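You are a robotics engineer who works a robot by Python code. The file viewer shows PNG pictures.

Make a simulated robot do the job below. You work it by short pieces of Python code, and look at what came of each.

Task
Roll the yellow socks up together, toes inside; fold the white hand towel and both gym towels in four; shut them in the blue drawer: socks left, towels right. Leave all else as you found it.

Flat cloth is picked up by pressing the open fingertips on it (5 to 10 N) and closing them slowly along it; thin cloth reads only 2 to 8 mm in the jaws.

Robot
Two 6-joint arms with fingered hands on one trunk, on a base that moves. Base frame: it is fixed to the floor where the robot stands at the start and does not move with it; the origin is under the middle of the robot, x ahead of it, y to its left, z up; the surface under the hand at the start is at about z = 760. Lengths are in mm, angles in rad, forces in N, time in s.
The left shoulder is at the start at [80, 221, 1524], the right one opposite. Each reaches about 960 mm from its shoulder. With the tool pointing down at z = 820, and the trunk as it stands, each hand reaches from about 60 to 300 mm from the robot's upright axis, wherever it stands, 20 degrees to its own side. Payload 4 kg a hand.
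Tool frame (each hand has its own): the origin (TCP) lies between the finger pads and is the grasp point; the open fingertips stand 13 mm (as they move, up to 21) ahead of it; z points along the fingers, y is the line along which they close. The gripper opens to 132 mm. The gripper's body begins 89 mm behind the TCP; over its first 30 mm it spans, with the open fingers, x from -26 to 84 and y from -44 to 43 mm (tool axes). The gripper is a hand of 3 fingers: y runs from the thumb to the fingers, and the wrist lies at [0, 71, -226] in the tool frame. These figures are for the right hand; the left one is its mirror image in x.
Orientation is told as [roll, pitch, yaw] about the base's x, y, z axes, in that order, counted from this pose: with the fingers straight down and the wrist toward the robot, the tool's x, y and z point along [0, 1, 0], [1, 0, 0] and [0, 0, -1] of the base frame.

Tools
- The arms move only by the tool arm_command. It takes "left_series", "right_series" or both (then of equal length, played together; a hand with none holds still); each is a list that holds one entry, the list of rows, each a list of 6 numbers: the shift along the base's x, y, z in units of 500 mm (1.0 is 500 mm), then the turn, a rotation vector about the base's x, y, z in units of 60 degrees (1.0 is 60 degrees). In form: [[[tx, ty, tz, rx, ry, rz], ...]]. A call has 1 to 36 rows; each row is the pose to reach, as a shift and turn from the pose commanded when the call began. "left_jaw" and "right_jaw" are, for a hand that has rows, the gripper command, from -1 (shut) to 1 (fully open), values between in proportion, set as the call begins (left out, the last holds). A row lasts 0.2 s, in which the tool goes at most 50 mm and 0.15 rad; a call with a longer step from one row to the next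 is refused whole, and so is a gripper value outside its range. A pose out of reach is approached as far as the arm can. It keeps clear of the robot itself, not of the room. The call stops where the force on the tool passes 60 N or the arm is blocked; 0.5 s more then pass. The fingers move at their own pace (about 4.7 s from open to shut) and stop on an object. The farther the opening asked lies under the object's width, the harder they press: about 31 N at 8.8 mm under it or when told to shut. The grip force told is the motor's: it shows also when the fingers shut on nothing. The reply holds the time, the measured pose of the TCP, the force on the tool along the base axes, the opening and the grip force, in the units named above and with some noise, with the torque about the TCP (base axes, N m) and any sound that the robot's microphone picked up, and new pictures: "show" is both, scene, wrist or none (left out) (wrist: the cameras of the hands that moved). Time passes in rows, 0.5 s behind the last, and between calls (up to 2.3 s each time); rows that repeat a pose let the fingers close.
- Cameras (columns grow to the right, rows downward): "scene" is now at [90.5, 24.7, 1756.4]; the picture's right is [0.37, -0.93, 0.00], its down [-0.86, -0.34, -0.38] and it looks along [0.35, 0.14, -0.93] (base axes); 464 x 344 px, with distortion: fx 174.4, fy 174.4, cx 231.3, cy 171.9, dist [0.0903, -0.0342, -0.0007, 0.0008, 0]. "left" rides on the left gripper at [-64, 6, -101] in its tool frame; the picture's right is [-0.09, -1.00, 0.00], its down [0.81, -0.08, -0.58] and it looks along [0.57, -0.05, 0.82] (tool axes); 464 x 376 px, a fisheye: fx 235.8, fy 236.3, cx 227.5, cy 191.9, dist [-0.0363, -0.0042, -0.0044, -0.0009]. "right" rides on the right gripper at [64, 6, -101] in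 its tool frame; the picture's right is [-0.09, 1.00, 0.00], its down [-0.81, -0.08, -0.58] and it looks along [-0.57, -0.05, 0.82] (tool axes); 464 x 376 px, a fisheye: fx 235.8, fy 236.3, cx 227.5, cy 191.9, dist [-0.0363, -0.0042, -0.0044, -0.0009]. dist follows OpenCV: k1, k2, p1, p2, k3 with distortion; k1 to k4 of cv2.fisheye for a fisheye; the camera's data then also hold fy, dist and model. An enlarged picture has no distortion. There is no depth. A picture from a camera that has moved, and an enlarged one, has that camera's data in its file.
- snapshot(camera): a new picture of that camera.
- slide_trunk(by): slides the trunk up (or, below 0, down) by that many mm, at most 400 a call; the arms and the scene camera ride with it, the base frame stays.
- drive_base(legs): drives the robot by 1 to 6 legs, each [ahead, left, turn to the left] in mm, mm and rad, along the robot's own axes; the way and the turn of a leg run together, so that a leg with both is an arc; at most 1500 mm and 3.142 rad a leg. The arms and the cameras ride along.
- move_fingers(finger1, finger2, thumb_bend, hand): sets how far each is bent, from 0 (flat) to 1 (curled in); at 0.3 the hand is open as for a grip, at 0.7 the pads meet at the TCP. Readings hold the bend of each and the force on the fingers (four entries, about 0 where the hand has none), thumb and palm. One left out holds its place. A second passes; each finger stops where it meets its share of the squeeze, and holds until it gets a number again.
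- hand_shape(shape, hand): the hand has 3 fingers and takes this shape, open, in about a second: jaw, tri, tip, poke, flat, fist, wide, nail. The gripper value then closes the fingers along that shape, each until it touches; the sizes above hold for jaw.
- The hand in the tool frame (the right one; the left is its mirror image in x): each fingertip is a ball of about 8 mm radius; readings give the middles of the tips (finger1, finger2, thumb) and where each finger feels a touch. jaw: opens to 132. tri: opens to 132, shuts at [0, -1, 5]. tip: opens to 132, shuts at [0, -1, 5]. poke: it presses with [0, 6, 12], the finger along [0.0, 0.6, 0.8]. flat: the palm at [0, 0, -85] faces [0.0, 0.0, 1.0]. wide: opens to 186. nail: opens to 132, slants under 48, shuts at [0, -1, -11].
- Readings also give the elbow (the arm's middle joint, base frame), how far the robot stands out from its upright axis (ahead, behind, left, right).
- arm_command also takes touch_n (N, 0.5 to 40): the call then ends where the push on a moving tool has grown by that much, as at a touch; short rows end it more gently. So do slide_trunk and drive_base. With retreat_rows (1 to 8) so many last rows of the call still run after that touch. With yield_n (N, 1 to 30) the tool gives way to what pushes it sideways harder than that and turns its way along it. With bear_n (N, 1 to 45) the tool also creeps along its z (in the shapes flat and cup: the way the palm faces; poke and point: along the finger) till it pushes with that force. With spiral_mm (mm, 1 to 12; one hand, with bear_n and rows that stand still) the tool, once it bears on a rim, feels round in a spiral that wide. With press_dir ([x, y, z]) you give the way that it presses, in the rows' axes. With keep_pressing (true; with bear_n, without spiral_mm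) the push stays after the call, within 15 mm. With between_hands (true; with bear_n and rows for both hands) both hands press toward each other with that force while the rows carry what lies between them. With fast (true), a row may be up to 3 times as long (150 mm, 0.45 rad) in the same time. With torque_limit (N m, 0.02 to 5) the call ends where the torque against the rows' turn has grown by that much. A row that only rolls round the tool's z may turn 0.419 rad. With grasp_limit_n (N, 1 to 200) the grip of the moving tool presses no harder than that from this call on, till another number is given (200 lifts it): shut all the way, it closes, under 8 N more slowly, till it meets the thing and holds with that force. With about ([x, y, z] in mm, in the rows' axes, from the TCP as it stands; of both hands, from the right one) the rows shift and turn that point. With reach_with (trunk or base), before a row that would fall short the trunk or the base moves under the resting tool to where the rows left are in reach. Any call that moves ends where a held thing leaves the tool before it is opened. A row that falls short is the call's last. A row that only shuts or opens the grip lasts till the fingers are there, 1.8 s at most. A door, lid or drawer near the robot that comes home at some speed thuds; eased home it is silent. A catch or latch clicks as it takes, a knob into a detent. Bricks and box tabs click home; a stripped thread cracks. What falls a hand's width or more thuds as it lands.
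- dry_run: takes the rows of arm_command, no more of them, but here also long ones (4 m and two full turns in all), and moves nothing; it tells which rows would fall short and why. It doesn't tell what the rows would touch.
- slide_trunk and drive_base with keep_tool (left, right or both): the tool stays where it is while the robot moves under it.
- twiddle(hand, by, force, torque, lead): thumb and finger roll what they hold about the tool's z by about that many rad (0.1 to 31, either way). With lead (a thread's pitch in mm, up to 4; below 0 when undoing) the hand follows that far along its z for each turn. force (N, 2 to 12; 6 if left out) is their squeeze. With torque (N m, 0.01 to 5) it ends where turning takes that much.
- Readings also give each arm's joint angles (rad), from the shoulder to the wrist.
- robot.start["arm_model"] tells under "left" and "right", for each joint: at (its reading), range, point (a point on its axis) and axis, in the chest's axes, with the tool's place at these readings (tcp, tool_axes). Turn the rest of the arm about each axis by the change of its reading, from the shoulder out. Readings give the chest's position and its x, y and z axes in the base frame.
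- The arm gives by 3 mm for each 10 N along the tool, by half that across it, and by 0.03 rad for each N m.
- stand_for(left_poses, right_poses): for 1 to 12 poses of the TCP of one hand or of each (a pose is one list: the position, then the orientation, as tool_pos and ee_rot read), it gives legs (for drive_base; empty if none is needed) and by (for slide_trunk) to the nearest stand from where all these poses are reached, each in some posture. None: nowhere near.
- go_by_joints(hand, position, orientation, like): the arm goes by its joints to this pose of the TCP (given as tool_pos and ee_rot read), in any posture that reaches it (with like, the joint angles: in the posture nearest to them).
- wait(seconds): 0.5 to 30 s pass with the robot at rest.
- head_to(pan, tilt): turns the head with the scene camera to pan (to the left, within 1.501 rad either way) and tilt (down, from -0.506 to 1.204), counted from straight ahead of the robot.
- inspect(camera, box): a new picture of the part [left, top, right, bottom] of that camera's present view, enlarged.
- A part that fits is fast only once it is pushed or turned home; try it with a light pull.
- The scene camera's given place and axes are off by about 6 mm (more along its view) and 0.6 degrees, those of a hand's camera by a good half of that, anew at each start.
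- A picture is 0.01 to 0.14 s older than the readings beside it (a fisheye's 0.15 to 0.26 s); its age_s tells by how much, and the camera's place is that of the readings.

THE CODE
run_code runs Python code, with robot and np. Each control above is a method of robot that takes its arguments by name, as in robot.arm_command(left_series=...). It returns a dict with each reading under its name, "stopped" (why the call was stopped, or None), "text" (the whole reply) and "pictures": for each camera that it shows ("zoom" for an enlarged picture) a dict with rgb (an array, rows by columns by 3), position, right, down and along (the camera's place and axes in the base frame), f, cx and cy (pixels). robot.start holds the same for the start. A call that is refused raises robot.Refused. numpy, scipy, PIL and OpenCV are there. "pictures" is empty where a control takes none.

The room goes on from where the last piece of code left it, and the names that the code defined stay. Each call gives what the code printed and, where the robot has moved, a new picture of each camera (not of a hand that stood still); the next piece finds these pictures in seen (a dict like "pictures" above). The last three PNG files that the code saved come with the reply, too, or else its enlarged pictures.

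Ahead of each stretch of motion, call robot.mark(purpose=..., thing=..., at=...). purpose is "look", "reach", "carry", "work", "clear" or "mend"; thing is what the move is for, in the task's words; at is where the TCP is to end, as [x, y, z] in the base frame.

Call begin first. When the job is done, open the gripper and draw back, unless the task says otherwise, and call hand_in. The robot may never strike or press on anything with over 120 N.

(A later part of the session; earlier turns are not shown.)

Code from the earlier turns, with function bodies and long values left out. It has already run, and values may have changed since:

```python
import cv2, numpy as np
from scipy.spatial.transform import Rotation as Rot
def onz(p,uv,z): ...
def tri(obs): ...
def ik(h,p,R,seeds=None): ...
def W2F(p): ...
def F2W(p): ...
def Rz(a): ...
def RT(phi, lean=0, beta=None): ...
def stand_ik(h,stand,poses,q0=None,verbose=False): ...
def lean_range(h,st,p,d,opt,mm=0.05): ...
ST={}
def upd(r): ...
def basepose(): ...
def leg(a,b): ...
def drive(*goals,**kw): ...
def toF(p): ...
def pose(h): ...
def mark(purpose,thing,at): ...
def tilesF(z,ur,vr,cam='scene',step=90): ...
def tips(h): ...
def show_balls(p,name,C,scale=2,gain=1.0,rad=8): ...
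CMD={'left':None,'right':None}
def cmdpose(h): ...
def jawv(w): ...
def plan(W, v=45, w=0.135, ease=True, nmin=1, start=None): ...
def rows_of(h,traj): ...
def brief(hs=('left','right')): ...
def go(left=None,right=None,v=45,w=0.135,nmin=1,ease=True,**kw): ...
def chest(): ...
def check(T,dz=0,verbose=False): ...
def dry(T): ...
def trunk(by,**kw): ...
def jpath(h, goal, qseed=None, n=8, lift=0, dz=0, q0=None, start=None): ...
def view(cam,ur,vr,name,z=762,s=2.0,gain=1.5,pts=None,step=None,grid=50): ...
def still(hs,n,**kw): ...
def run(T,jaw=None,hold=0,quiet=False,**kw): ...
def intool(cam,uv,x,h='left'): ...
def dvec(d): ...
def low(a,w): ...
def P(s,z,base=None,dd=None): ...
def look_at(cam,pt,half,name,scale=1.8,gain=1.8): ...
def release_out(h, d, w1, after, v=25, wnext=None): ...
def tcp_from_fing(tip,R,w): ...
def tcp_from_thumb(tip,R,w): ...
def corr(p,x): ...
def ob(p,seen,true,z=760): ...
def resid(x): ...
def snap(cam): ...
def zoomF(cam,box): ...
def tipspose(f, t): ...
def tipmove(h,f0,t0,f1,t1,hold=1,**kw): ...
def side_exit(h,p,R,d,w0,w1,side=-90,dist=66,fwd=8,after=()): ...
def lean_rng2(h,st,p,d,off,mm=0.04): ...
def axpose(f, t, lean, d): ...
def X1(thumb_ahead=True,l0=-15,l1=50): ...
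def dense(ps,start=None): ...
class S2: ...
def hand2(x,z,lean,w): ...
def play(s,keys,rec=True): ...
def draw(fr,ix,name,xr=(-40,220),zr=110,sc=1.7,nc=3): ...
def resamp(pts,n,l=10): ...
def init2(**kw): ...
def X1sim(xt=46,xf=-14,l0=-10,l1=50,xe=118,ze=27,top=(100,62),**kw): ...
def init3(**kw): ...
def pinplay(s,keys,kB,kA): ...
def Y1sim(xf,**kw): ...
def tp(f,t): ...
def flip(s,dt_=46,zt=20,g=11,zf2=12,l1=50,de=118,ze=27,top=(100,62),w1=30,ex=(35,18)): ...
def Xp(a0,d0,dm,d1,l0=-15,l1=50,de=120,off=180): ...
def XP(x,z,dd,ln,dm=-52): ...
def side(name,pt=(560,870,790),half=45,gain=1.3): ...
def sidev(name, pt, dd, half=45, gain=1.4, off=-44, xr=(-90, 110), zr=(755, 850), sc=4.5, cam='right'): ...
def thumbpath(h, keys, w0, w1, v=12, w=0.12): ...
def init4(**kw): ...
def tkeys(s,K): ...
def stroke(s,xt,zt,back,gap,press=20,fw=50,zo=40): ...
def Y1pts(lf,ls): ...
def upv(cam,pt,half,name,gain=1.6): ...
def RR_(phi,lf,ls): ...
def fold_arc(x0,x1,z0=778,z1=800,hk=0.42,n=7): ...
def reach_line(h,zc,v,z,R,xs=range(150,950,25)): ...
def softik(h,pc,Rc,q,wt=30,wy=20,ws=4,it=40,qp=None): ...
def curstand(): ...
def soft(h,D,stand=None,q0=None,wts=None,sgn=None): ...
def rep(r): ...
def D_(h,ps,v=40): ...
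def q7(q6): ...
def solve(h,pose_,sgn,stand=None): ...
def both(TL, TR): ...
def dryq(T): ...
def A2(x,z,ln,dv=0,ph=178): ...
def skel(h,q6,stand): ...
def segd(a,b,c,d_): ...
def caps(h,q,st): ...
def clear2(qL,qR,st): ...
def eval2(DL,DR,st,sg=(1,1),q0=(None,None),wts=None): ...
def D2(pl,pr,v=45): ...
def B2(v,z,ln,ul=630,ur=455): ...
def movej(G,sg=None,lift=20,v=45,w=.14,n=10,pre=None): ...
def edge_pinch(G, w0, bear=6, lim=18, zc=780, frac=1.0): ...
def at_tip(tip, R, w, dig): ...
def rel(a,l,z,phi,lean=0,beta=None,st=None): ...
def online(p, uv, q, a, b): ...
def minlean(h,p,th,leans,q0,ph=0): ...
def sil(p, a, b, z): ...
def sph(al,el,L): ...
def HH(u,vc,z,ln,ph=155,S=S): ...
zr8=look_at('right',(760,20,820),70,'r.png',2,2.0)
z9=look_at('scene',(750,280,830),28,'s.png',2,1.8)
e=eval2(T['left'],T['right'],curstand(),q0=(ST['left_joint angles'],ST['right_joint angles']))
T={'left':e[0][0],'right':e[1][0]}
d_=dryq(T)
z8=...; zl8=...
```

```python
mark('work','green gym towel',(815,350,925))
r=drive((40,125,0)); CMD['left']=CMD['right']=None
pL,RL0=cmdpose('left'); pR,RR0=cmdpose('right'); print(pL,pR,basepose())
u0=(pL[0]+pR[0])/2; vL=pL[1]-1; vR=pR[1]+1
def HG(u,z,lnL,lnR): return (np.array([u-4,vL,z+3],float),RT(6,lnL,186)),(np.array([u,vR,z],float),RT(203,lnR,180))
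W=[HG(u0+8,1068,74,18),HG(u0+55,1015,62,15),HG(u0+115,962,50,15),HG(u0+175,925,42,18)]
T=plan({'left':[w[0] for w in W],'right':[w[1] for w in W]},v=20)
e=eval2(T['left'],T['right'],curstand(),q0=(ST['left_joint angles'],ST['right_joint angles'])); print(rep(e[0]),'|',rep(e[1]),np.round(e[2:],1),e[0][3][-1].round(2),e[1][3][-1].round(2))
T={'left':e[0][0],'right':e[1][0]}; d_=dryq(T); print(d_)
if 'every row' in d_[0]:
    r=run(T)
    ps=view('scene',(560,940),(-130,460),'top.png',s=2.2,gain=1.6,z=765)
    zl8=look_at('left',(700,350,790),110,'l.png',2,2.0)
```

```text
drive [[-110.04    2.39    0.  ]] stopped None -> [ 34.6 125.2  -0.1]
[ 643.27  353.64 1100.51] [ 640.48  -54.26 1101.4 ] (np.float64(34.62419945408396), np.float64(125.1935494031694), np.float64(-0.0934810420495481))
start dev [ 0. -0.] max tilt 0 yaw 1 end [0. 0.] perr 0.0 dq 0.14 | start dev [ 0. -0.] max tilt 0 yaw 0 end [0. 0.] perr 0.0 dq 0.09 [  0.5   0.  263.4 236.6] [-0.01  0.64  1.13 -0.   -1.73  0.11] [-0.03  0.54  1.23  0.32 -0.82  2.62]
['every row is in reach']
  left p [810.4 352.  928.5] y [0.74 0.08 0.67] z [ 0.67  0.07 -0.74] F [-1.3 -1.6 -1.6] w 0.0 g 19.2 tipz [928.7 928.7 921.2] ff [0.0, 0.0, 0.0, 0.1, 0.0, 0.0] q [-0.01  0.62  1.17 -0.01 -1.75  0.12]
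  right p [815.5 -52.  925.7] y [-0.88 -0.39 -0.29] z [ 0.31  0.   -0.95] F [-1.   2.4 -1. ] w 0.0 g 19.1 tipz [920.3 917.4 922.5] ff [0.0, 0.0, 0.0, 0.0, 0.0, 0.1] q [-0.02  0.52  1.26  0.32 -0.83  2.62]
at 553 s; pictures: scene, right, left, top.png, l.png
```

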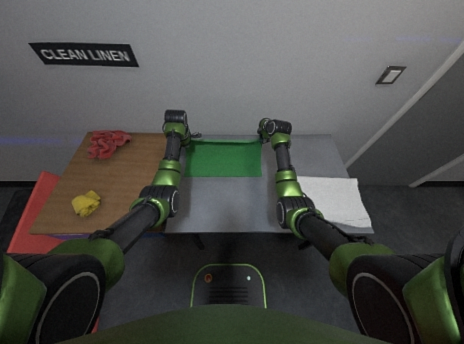

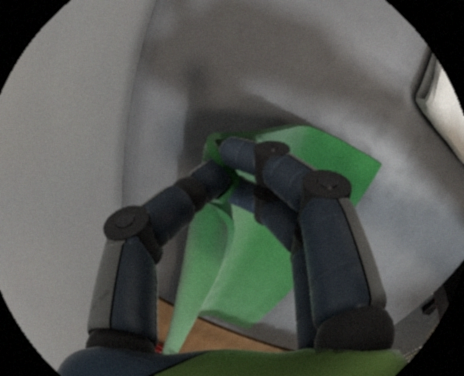

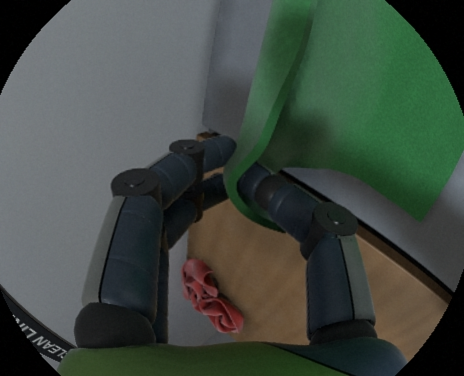

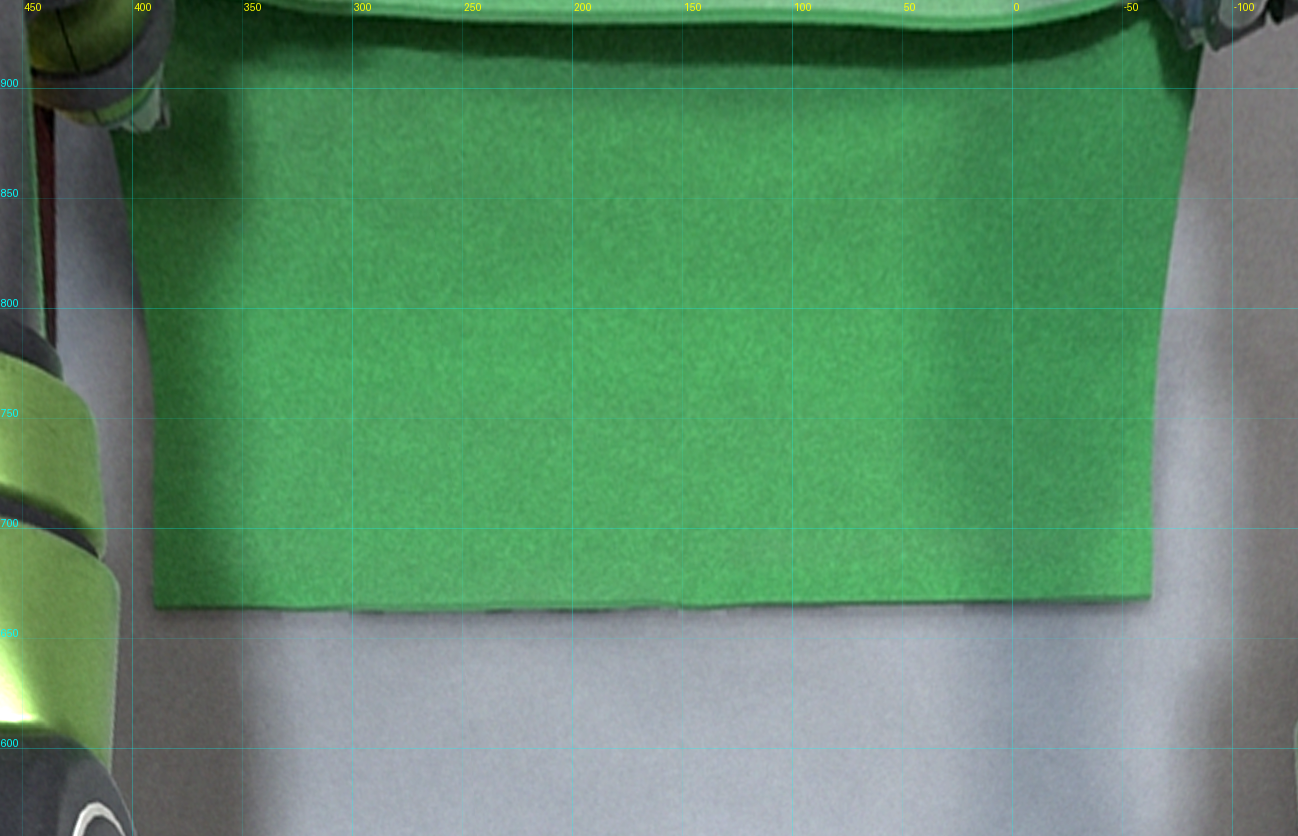

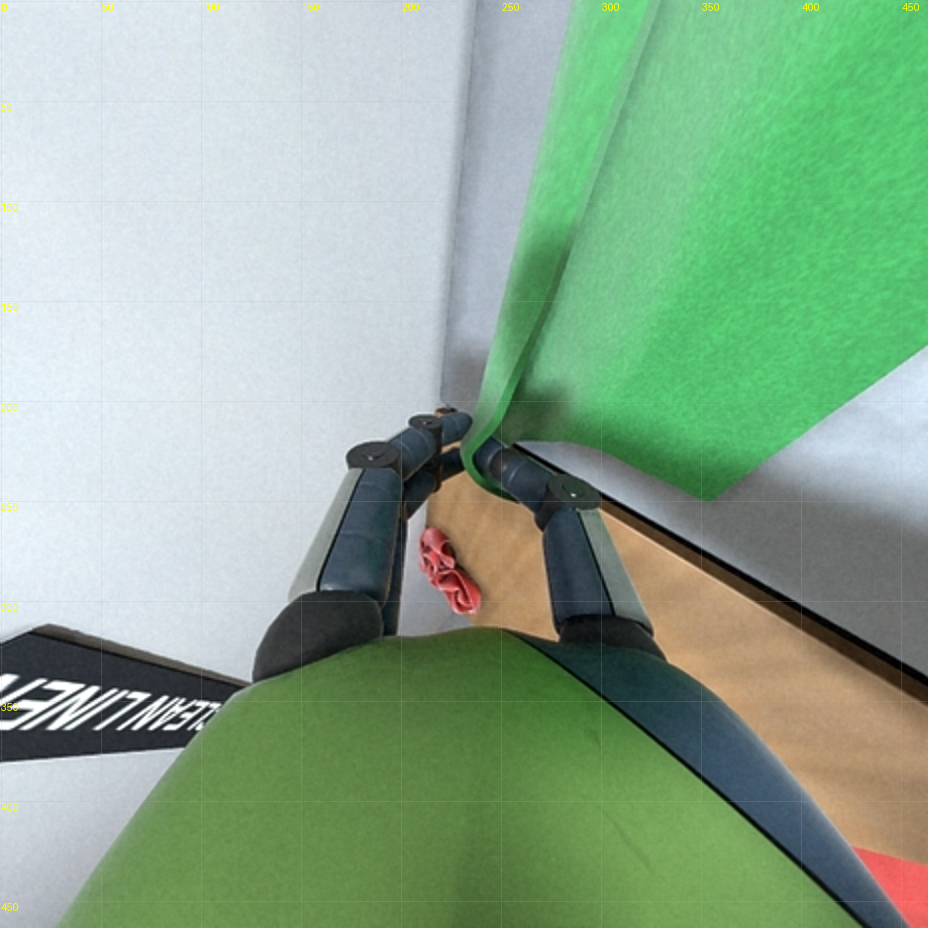

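```python
mark('work','green gym towel',(688,354,795))
vL=354; vR=-52
def HG(u,z,lnL,lnR): return (np.array([u-3,vL,z],float),RT(6,lnL,186)),(np.array([u+2,vR,z],float),RT(203,lnR,180))
W=[HG(802,882,42,22),HG(768,850,45,32),HG(725,820,48,42),HG(692,795,52,50)]
T=plan({'left':[w[0] for w in W],'right':[w[1] for w in W]},v=18)
e=eval2(T['left'],T['right'],curstand(),q0=(ST['left_joint angles'],ST['right_joint angles'])); print(rep(e[0]),'|',rep(e[1]),np.round(e[2:],1),e[0][3][-1].round(2),e[1][3][-1].round(2))
T={'left':e[0][0],'right':e[1][0]}; d_=dryq(T); print(d_)
if 'every row' in d_[0]:
    r=run(T)
    ps=view('scene',(580,880),(-130,460),'top.png',s=2.2,gain=1.6,z=770)
    zl8=look_at('left',(700,340,785),100,'l.png',2,2.0); zr8=look_at('right',(700,-40,785),100,'r.png',2,2.0)
```

```text
start dev [ 0. -0.] max tilt 0 yaw 0 end [0. 0.] perr 0.0 dq 0.05 | start dev [0. 0.] max tilt 6 yaw 11 end [ 4. 11.] perr 0.1 dq 0.27 [ 10.6   0.1 245.  238.5] [-0.02  0.15  1.42 -0.02 -1.37  0.12] [-0.15  0.02  1.33  0.68  0.13  2.16]
['every row is in reach']
  left p [686.2 353.4 794.8] y [0.61 0.06 0.79] z [ 0.78  0.08 -0.62] F [-0.8 -2.7 -1.8] w 0.0 g 18.9 tipz [796.6 796.5 786.2] ff [0.0, 0.1, 0.0, 0.0, 0.0, 0.1] q [-0.02  0.14  1.44 -0.03 -1.37  0.13]
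  right p [692.4 -51.1 795.4] y [-0.7  -0.29 -0.65] z [ 0.7  -0.15 -0.69] F [-0.5  4.  -2.4] w 0.0 g 19.2 tipz [792.  784.7 796.9] ff [0.0, 0.0, 0.0, 0.0, 0.1, 0.0] q [-0.15  0.01  1.34  0.68  0.13  2.15]
at 556 s; pictures: scene, right, left, top.png, l.png, r.png
```

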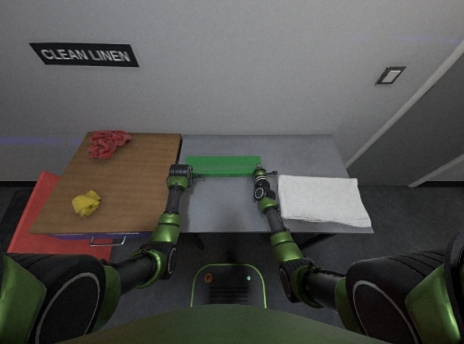

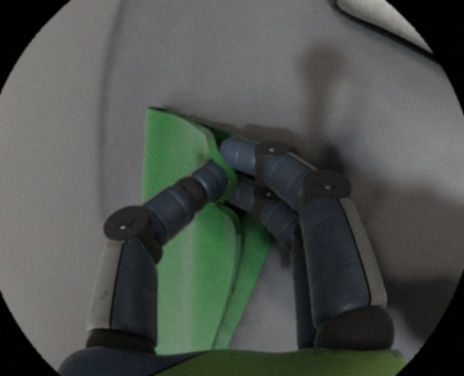

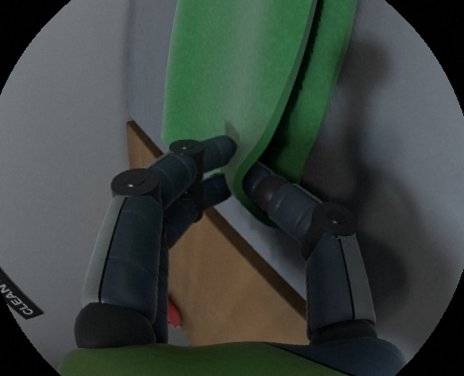

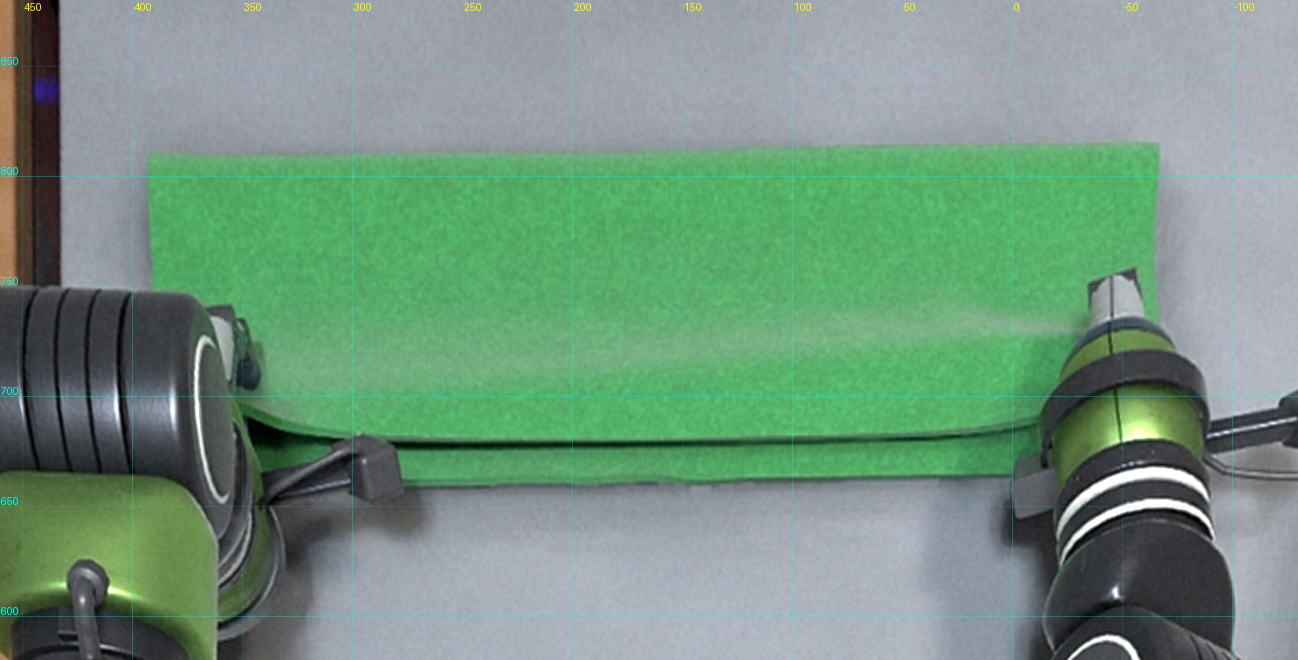

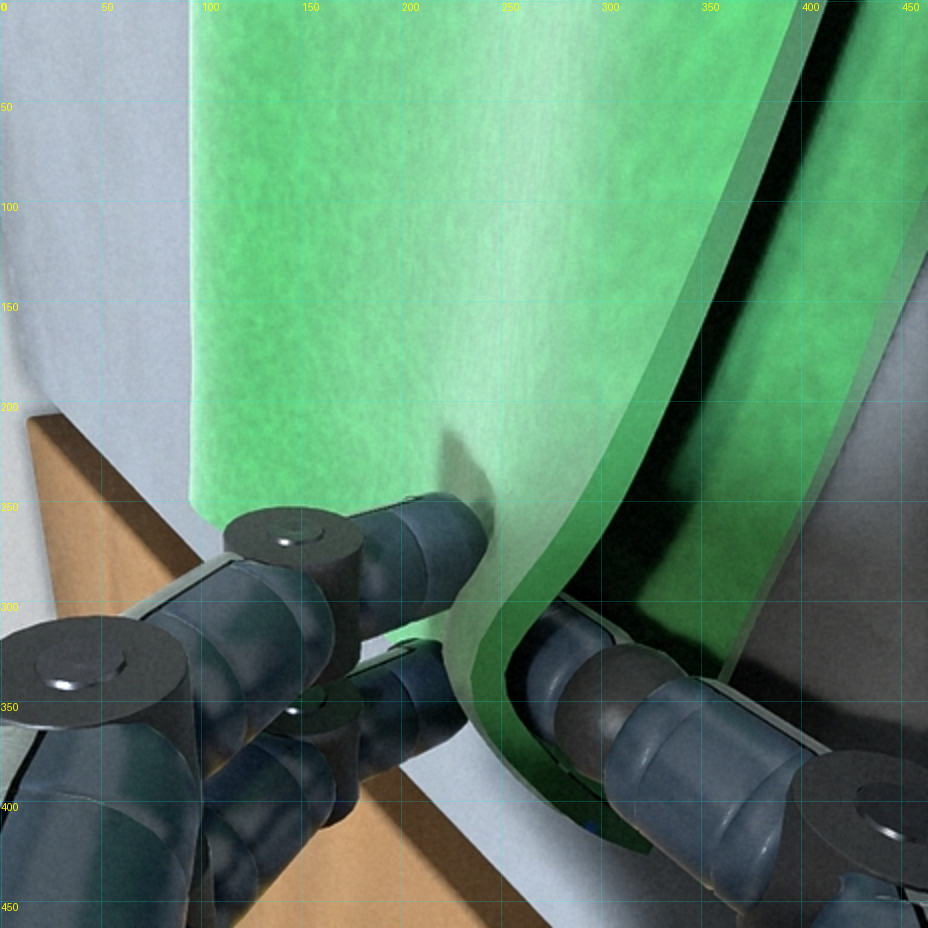

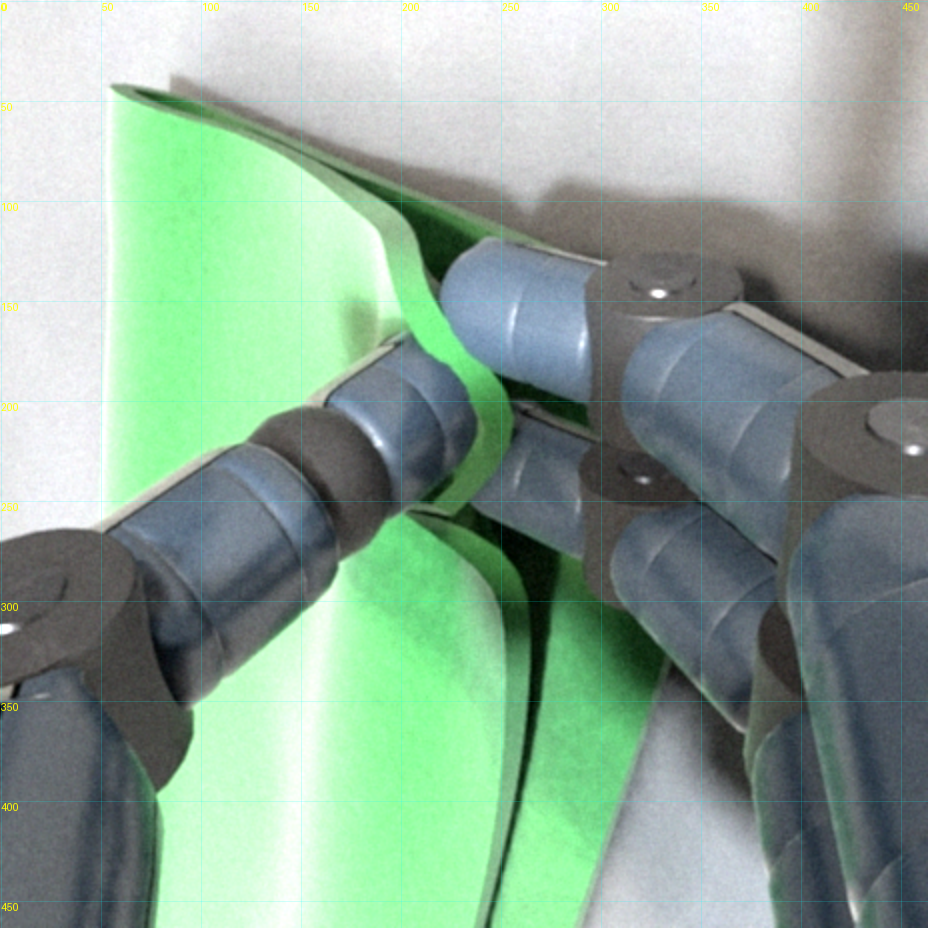

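```python
mark('clear','green gym towel',(620,354,860))
pL,RL0=cmdpose('left'); pR,RR0=cmdpose('right'); w1=26
oL=pL+[1,-2,-6]+RL0[:,1]*w1/2; oR=pR+[1,1,-5]-RR0[:,1]*w1/2
n=5
To={'left':[(pL+(oL-pL)*(i+1)/n,RL0) for i in range(n)],'right':[(pR+(oR-pR)*(i+1)/n,RR0) for i in range(n)]}
WL=[(oL+[-30,0,-1],RL0),(oL+[-60,0,8],RL0),(oL+[-75,-10,60],RL0)]
WR=[(oR+[-25,-12,-1],RR0),(oR+[-55,-25,8],RR0),(oR+[-75,-50,60],RT(215,35,190))]
Tw=plan({'left':WL,'right':WR},v=24,start={'left':(oL,RL0),'right':(oR,RR0)})
T={'left':To['left']+Tw['left'],'right':To['right']+soft('right',Tw['right'])[0]}; d_=dryq(T); print(d_)
if 'every row' in d_[0]:
    r=run(T,jaw={'left':w1,'right':w1})
    ps=view('scene',(580,880),(-130,460),'top.png',s=2.2,gain=1.6,z=768)
```

```text
['every row is in reach']
Traceback (most recent call last):
  File "code247", line 11, in <module>
    r=run(T,jaw={'left':w1,'right':w1})
  File "code22", line 9, in run
    r=upd(robot.arm_command(**a,**kw)); LOG.append(r['text'])
          ~~~~~~~~~~~~~~~~~^^^^^^^^^^
Refused: row 11 steps farther than a row can; nothing moved
at 556 s; pictures: scene
```

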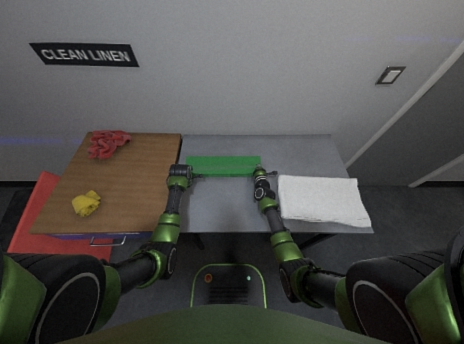

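```python
def densify(T,v=48,w=0.145):
    # split rows whose step is too long
    hs=list(T); prev={h:cmdpose(h) for h in hs}; out={h:[] for h in hs}
    for i in range(len(T[hs[0]])):
        k=int(np.ceil(max(max(np.linalg.norm(T[h][i][0]-prev[h][0])/v,Rot.from_matrix(T[h][i][1]@prev[h][1].T).magnitude()/w) for h in hs)-1e-9)); k=max(k,1)
        for h in hs:
            rv=Rot.from_matrix(T[h][i][1]@prev[h][1].T).as_rotvec()
            for j in range(1,k+1): out[h].append((prev[h][0]+(T[h][i][0]-prev[h][0])*j/k,Rot.from_rotvec(rv*j/k).as_matrix()@prev[h][1]))
            prev[h]=T[h][i]
    return out
Tw=plan({'left':WL,'right':WR},v=24,w=0.09,start={'left':(oL,RL0),'right':(oR,RR0)})
rs=soft('right',To['right']+Tw['right']); print(rs[3].round(2),rs[1].round().T)
T=densify({'left':To['left']+Tw['left'],'right':To['right']+rs[0][n:]}); d_=dryq(T); print(len(T['left']),d_)
if 'every row' in d_[0]:
    r=run(T,jaw={'left':w1,'right':w1})
    ps=view('scene',(580,880),(-130,460),'top.png',s=2.2,gain=1.6,z=768)
```

```text
[[-0.15  0.03  1.32  0.68  0.13  2.15]
 [-0.16  0.04  1.31  0.69  0.13  2.15]
 [-0.16  0.04  1.31  0.69  0.13  2.15]
 [-0.16  0.05  1.3   0.69  0.13  2.14]
 [-0.16  0.05  1.3   0.7   0.13  2.14]
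 [-0.15  0.03  1.33  0.7   0.13  2.14]
 [-0.14 -0.03  1.39  0.69  0.12  2.14]
 [-0.12 -0.09  1.47  0.69  0.09  2.14]
 [-0.09 -0.12  1.55  0.68  0.    2.14]
 [-0.04 -0.14  1.62  0.75 -0.14  2.06]
 [ 0.03 -0.14  1.67  0.89 -0.31  1.91]
 [ 0.1  -0.14  1.71  0.99 -0.49  1.81]
 [ 0.16 -0.12  1.74  1.01 -0.66  1.8 ]
 [ 0.18 -0.1   1.76  1.01 -0.74  1.8 ]] [[ 0.  0.  0.  0.  0.  0.  0.  0.  0.  1.  1.  0.  0.  0.]
 [-0. -0. -0. -0. -0. -0.  0.  0.  2.  3.  3.  1.  1.  0.]]
14 ['every row is in reach']
  left p [621.3 341.9 859.3] y [0.62 0.06 0.79] z [ 0.78  0.08 -0.62] F [-1.7  0.5 -1.6] w 28.1 g 0.0 tipz [872.5 872.3 838.1] ff [0.1, 0.1, 0.0, 0.0, 0.1, 0.0] q [-0.05 -0.03  1.82 -0.03 -1.59  0.16]
  right p [627.6 -96.7 858.8] y [-0.66 -0.54 -0.52] z [ 0.57  0.09 -0.82] F [-0.1  0.3 -2.5] w 27.9 g 0.1 tipz [846.  840.3 868. ] ff [0.0, 0.0, 0.0, 0.1, 0.1, 0.0] q [ 0.19 -0.11  1.77  1.01 -0.75  1.8 ]
at 560 s; pictures: scene, right, left, top.png
```

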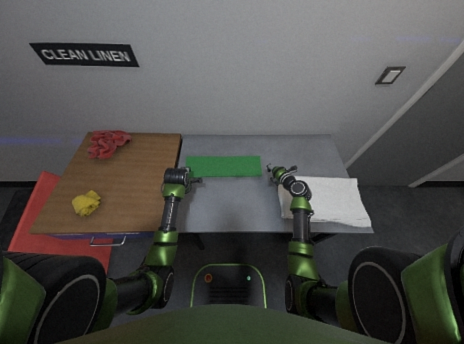

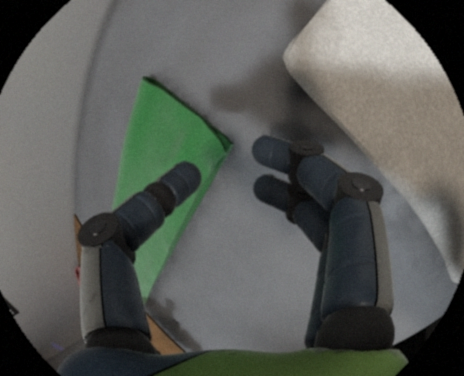

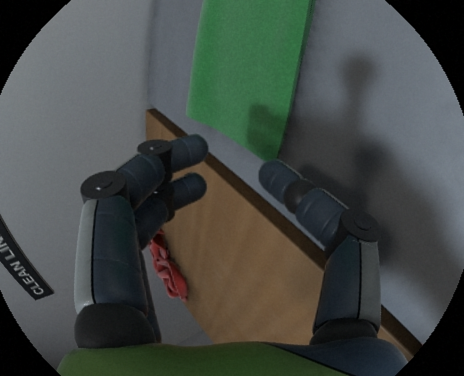

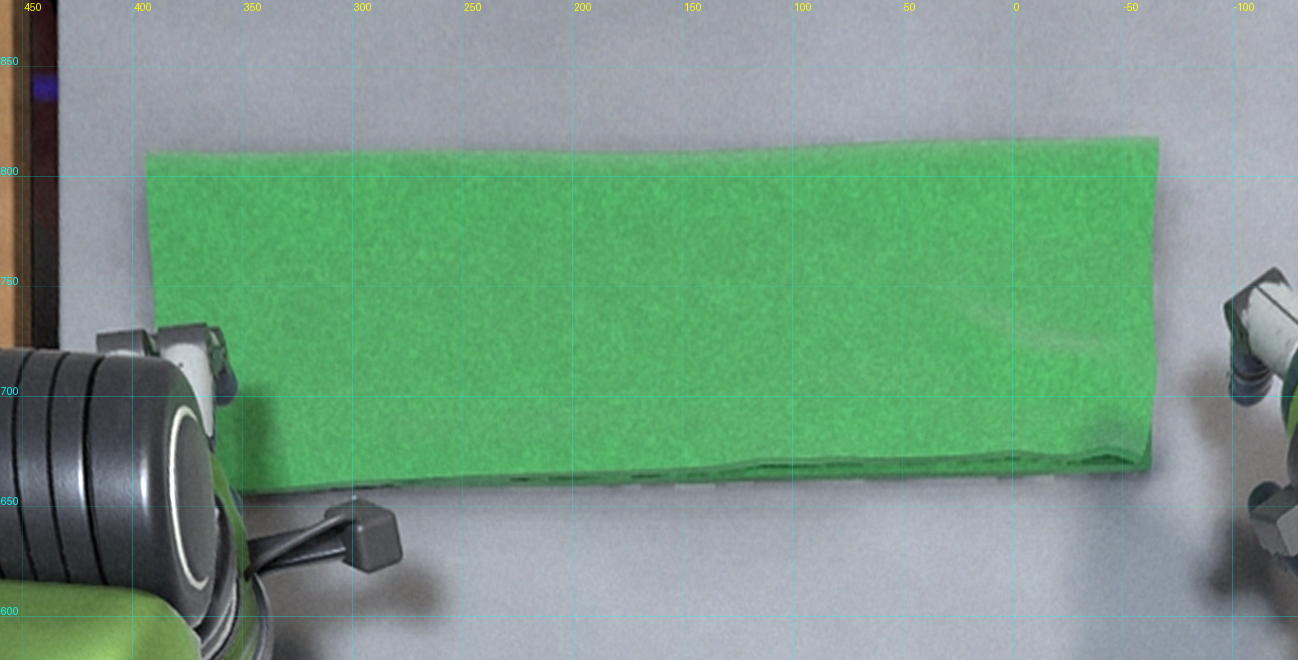

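```python
st=curstand(); s_=(165,95,0,st[3])
def BG(v,z,ln,u=738): return np.array([u,v,z],float),RT(90,ln,90)
D=D_('left',[BG(-52,780,-7),BG(0,850,3),BG(130,900,18),BG(270,860,35),BG(355,800,45)])
print(rep(soft('left',D,s_,q0=q7([-.5,.5,1,0,-1,2]))))
mark('reach','green gym towel',(738,-52,780))
r=drive((165,95,0)); CMD['left']=CMD['right']=None; brief()
G={'left':BG(-52,828,-7),'right':rel(450,-330,930,225,10,180)}
T=densify(movej(G,lift={'left':35,'right':10})); 
e=eval2(T['left'],T['right'],curstand(),q0=(ST['left_joint angles'],ST['right_joint angles'])); print(np.round(e[2:],1))
d_=dryq(T); print(len(T['left']),d_); print(np.array([p for p,_ in T['left']]).round().T)
if 'every row' in d_[0]:
    r=run(T,jaw={'left':31})
    view('left',(640,830),(-110,30),'l.png',z=768,s=4,gain=1.6,grid=10,step=120)
```

```text
start dev [ 1. -1.] max tilt 2 yaw 4 end [ 2. -4.] perr 0.1 dq 0.28
drive [[130.3  -30.07   0.  ]] stopped None -> [165.4  98.1  -0.1]
  left p [749.3 310.2 859.6] y [0.62 0.06 0.79] z [ 0.78  0.08 -0.62] F [-1.4  0.5 -1.6] w 28.1 g 0.1 tipz [872.8 872.6 838.4] ff [0.0, 0.1, 0.1, 0.0, 0.0, 0.0] q [-0.05 -0.03  1.82 -0.03 -1.59  0.16]
  right p [ 755.4 -128.3  859.2] y [-0.66 -0.54 -0.52] z [ 0.57  0.09 -0.82] F [-0.3  0.4 -2.4] w 27.9 g 0.0 tipz [846.4 840.7 868.4] ff [0.0, 0.0, 0.1, 0.0, 0.1, 0.0] q [ 0.19 -0.11  1.77  1.01 -0.75  1.8 ]
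[  0.5   0.  134.5 229.6]
14 ['every row is in reach']
[[759. 777. 791. 801. 808. 811. 812. 808. 801. 792. 780. 765. 747. 738.]
 [300. 279. 257. 233. 207. 180. 152. 122.  92.  61.  29.  -3. -36. -52.]
 [861. 864. 866. 866. 865. 862. 858. 853. 847. 841. 836. 832. 829. 828.]]
  left p [738.5 -52.6 827.6] y [0.   0.99 0.13] z [-0.    0.13 -0.99] F [-1.2 -0.4 -0.6] w 31.6 g 0.0 tipz [825.8 826.3 820.4] ff [0.0, 0.0, 0.0, 0.1, 0.1, 0.0] q [-0.59  0.62  0.93  0.5  -1.24  2.07]
  right p [ 616.2 -232.6  929.7] y [-0.7  -0.71 -0.12] z [ 0.17  0.   -0.98] F [-0.7  0.4 -0.5] w 27.9 g 0.0 tipz [922.9 920.3 929.4] ff [0.0, 0.0, 0.1, 0.0, 0.0, 0.0] q [ 0.51 -0.1   2.16  0.75 -1.64  2.02]
at 566 s; pictures: scene, right, left, l.png
```

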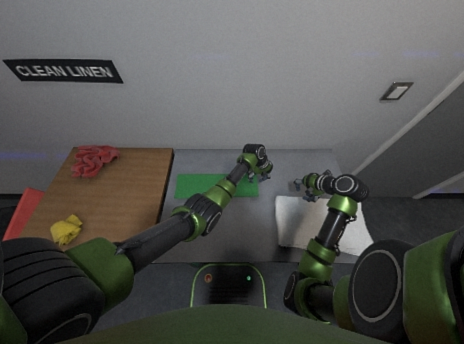

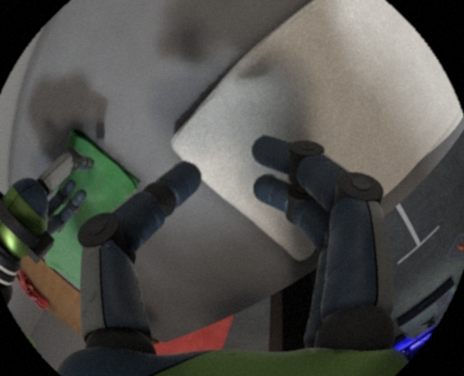

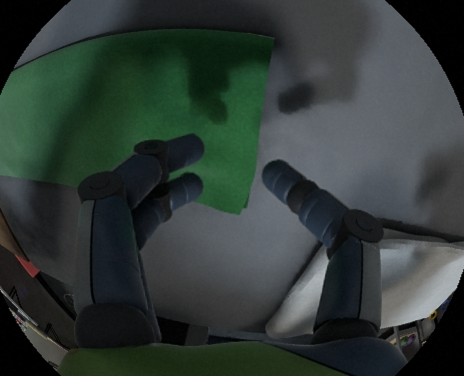

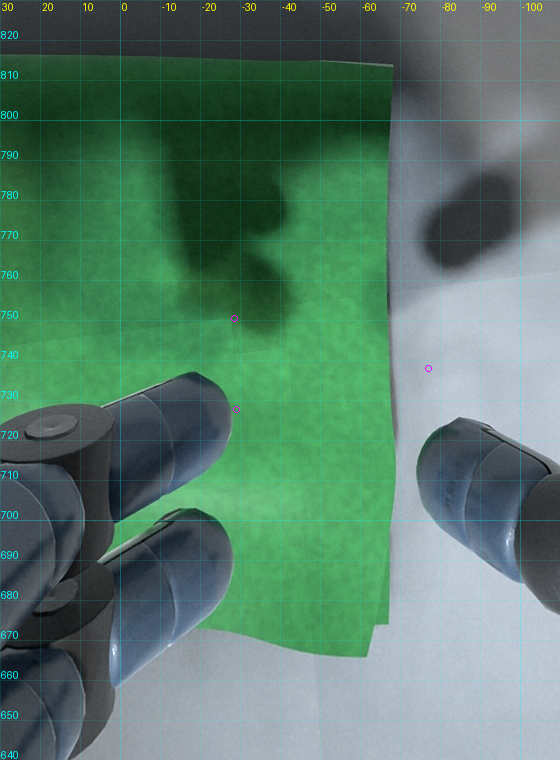

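```python
r=edge_pinch({'left':((731,-56),BG(0,0,-7)[1])},31,zc=783,frac=1.0)
mark('work','green gym towel',(728,355,800))
T=plan({'left':[BG(-30,810,-3,731),BG(0,848,3,731)]},v=20); T={'left':soft('left',T['left'])[0]}
r=run(T)
zl8=look_at('left',pose('left')[0]+[0,0,-15],130,'l.png',2,2.0)
zr8=look_at('right',pose('left')[0]+[0,0,-30],45,'r.png',2,2.0)
```

```text
note: ['left_mean force: [-1.91, -0.65, 2.2]', 'left_touch: [-, -, [0.2, -26.4, 14.0]]', 'right_mean force: [-0.54, 0.18, -0.5]']
  left p [732.1 -55.9 777.5] y [0.   0.99 0.12] z [ 0.    0.12 -0.99] F [-3.4 -0.6  5.6] w 32.0 g 0.0 tipz [775.6 776.1 770.3] ff [0.1, 0.0, 0.0, 0.1, 2.8, 0.1] q [-0.6   0.65  0.71  0.53 -1.08  1.98]
  note: ['left_mean force: [-1.17, -0.63, 7.34]', 'right_mean force: [-0.5, 0.18, -0.49]']
  left p [731.4 -41.6 778.5] y [-0.01  0.99  0.13] z [ 0.    0.13 -0.99] F [-1.4  0.9  7.1] w 10.4 g 18.0 tipz [775.6 775.4 772.8] ff [0.0, 0.1, 0.1, 0.0, 0.0, 0.0] q [-0.58  0.61  0.8   0.52 -1.12  1.99]
  left p [728.9   0.4 847.1] y [ 0.    1.   -0.05] z [-0.   -0.05 -1.  ] F [-1.5 -1.3 -0.5] w 7.0 g 18.1 tipz [843.8 843.9 846.1] ff [0.0, 0.0, 0.1, 0.0, 0.0, 0.0] q [-0.45  0.43  1.26  0.68 -1.37  1.99]
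at 573 s; pictures: scene, left, l.png, r.png
```

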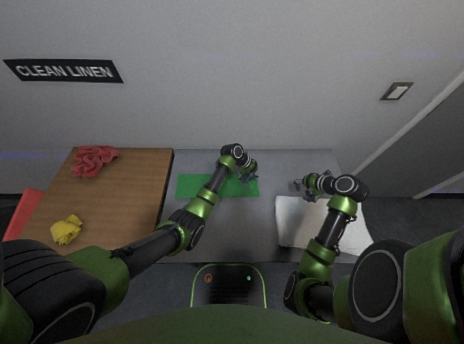

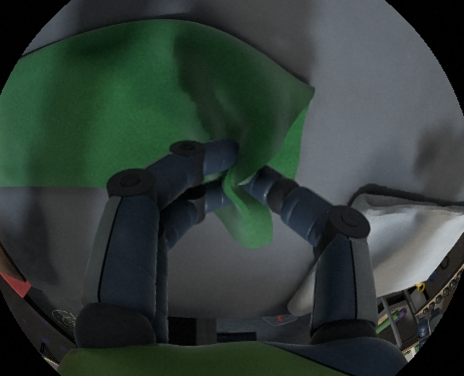

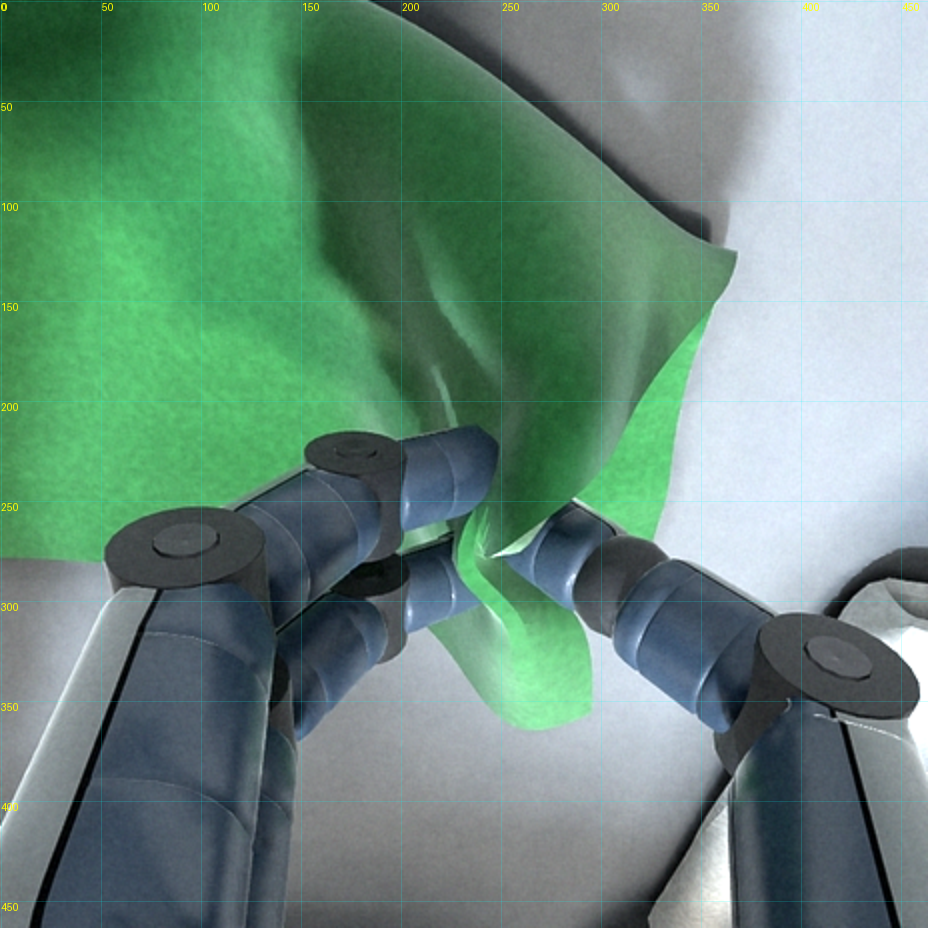

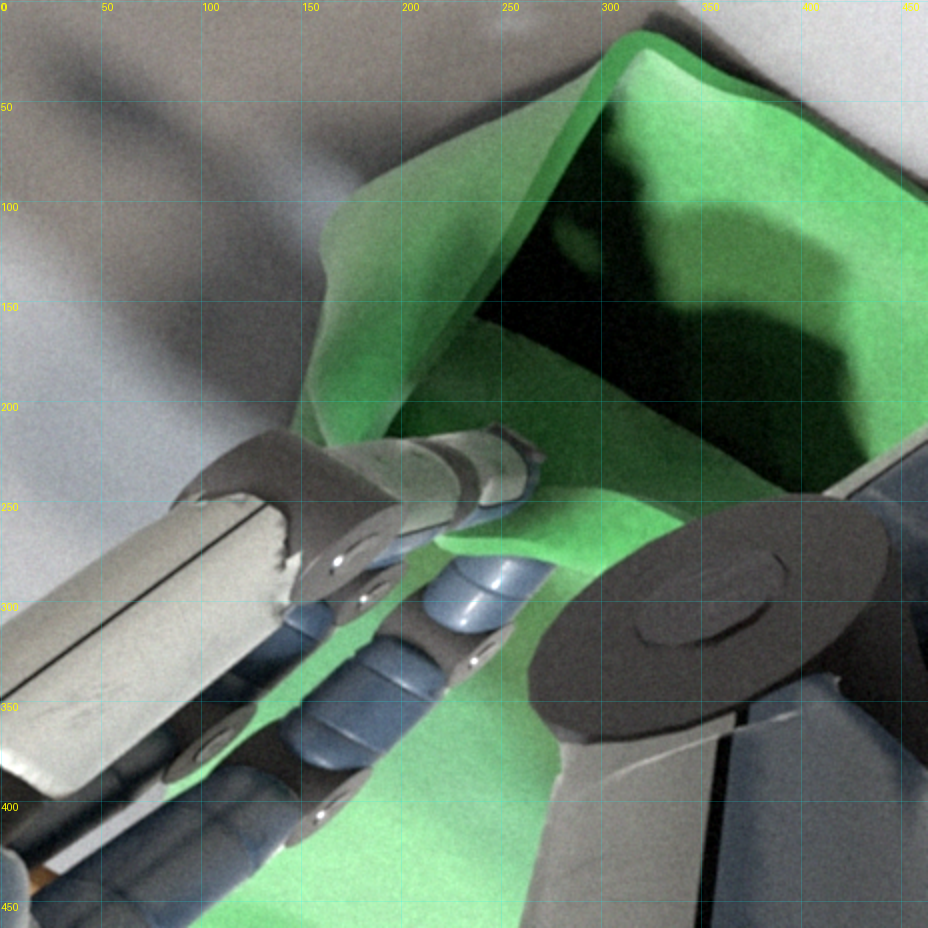

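```python
mark('mend','green gym towel',(731,-48,780))
T=plan({'left':[BG(-30,812,-3,731),BG(-43,784,-7,731)]},v=20); T={'left':soft('left',T['left'])[0]}
r=run(T,quiet=True)
Rg=BG(0,0,-7)[1]
Tq=[(np.array([731,-43-2.6*(i+1),785.+0.5*i]),Rg) for i in range(5)]+[(np.array([731,-58,795.]),Rg),(np.array([731,-54,808.]),Rg),(np.array([731,-48,815.]),Rg)]
r=run({'left':Tq},jaw={'left':52})
view('left',(640,830),(-110,30),'l.png',z=768,s=4,gain=1.6,grid=10,step=120)
zr8=look_at('right',(735,-60,775),45,'r.png',2,2.0)
```

```text
left p [729.2 -47.3 813.7] y [0.   0.99 0.12] z [-0.    0.12 -0.99] F [-1.2 -0.4 -0.6] w 51.9 g 0.1 tipz [813.1 813.  805.1] ff [0.0, 0.1, 0.0, 0.1, 0.0, 0.1] q [-0.58  0.58  0.94  0.51 -1.23  2.06]
at 576 s; pictures: scene, left, l.png, r.png
```

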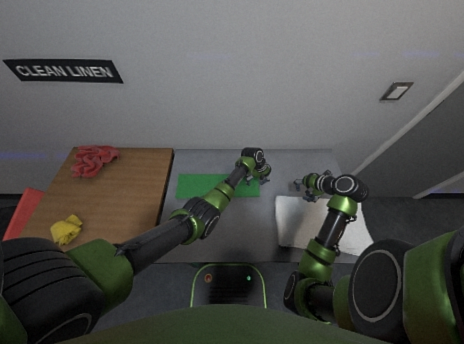

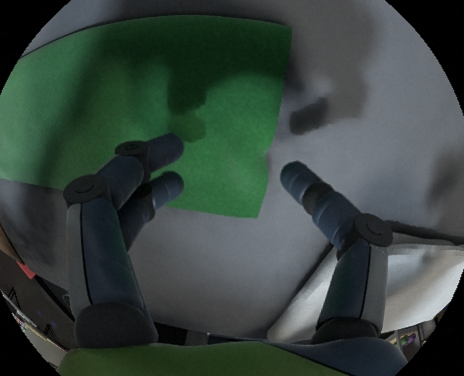

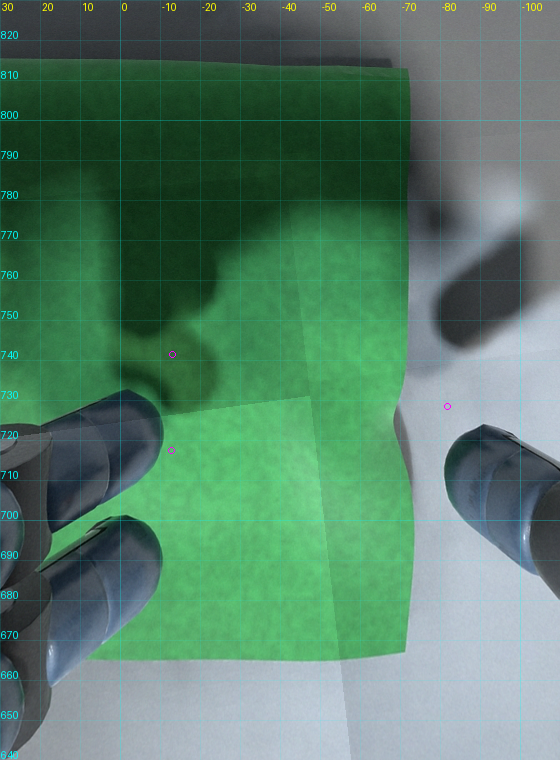

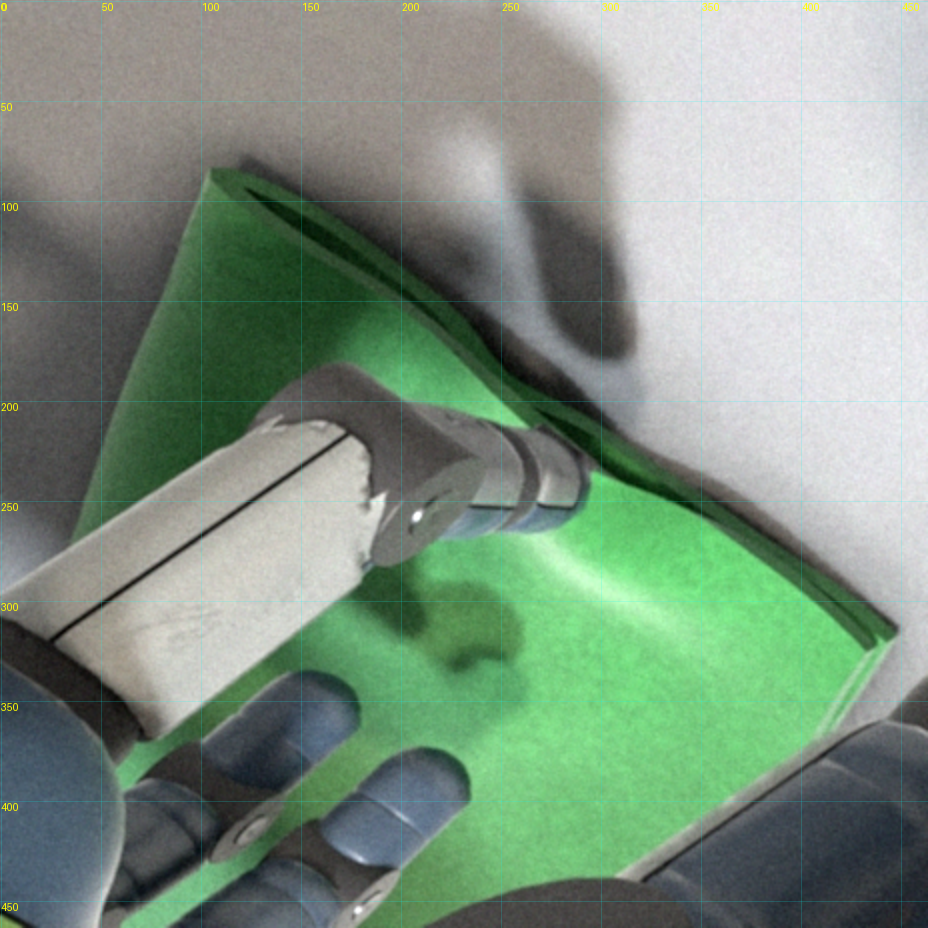

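```python
r=edge_pinch({'left':((736,-50),Rg)},52,zc=783,frac=1.0,bear=7)
mark('work','green gym towel',(728,355,800))
zr9=look_at('right',pose('left')[0],45,'s.png',2,2.0)
T=plan({'left':[BG(-15,810,-3,735),BG(10,848,3,735)]},v=20); T={'left':soft('left',T['left'])[0]}
r=run(T)
zl8=look_at('left',pose('left')[0]+[0,0,-15],130,'l.png',2,2.0)
zr8=look_at('right',pose('left')[0]+[0,0,-30],45,'r.png',2,2.0)
```

```text
note: ['left_mean force: [-2.16, -0.9, 4.69]', 'left_touch: [-, -, [-2.2, -37.1, 14.3]]', 'right_mean force: [-0.82, 0.86, -0.45]']
  left p [734.4 -50.1 778.1] y [0.   0.99 0.11] z [-0.    0.11 -0.99] F [-3.4 -0.3  8. ] w 52.4 g 0.0 tipz [777.2 777.  770.2] ff [0.0, 0.0, 0.0, 0.0, 7.6, 0.0] q [-0.58  0.65  0.73  0.55 -1.1   1.96]
  note: ['left_mean force: [-1.48, -1.2, 8.28]', 'right_mean force: [-0.77, 0.87, -0.45]']
  left p [736.6 -25.3 778.2] y [-0.01  0.99  0.13] z [ 0.    0.13 -0.99] F [-1.3 -1.6  7.4] w 6.8 g 18.2 tipz [774.1 773.9 772.6] ff [0.1, 0.1, 0.0, 0.1, 0.1, 0.1] q [-0.55  0.59  0.83  0.52 -1.14  1.97]
  left p [733.2  11.6 846.3] y [ 0.    1.   -0.05] z [-0.   -0.05 -1.  ] F [-1.6 -1.5 -0.7] w 6.5 g 18.0 tipz [842.1 841.9 843.2] ff [0.0, 0.1, 0.0, 0.1, 0.0, 0.1] q [-0.43  0.43  1.26  0.69 -1.38  1.97]
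at 583 s; pictures: scene, left, s.png, l.png, r.png
```

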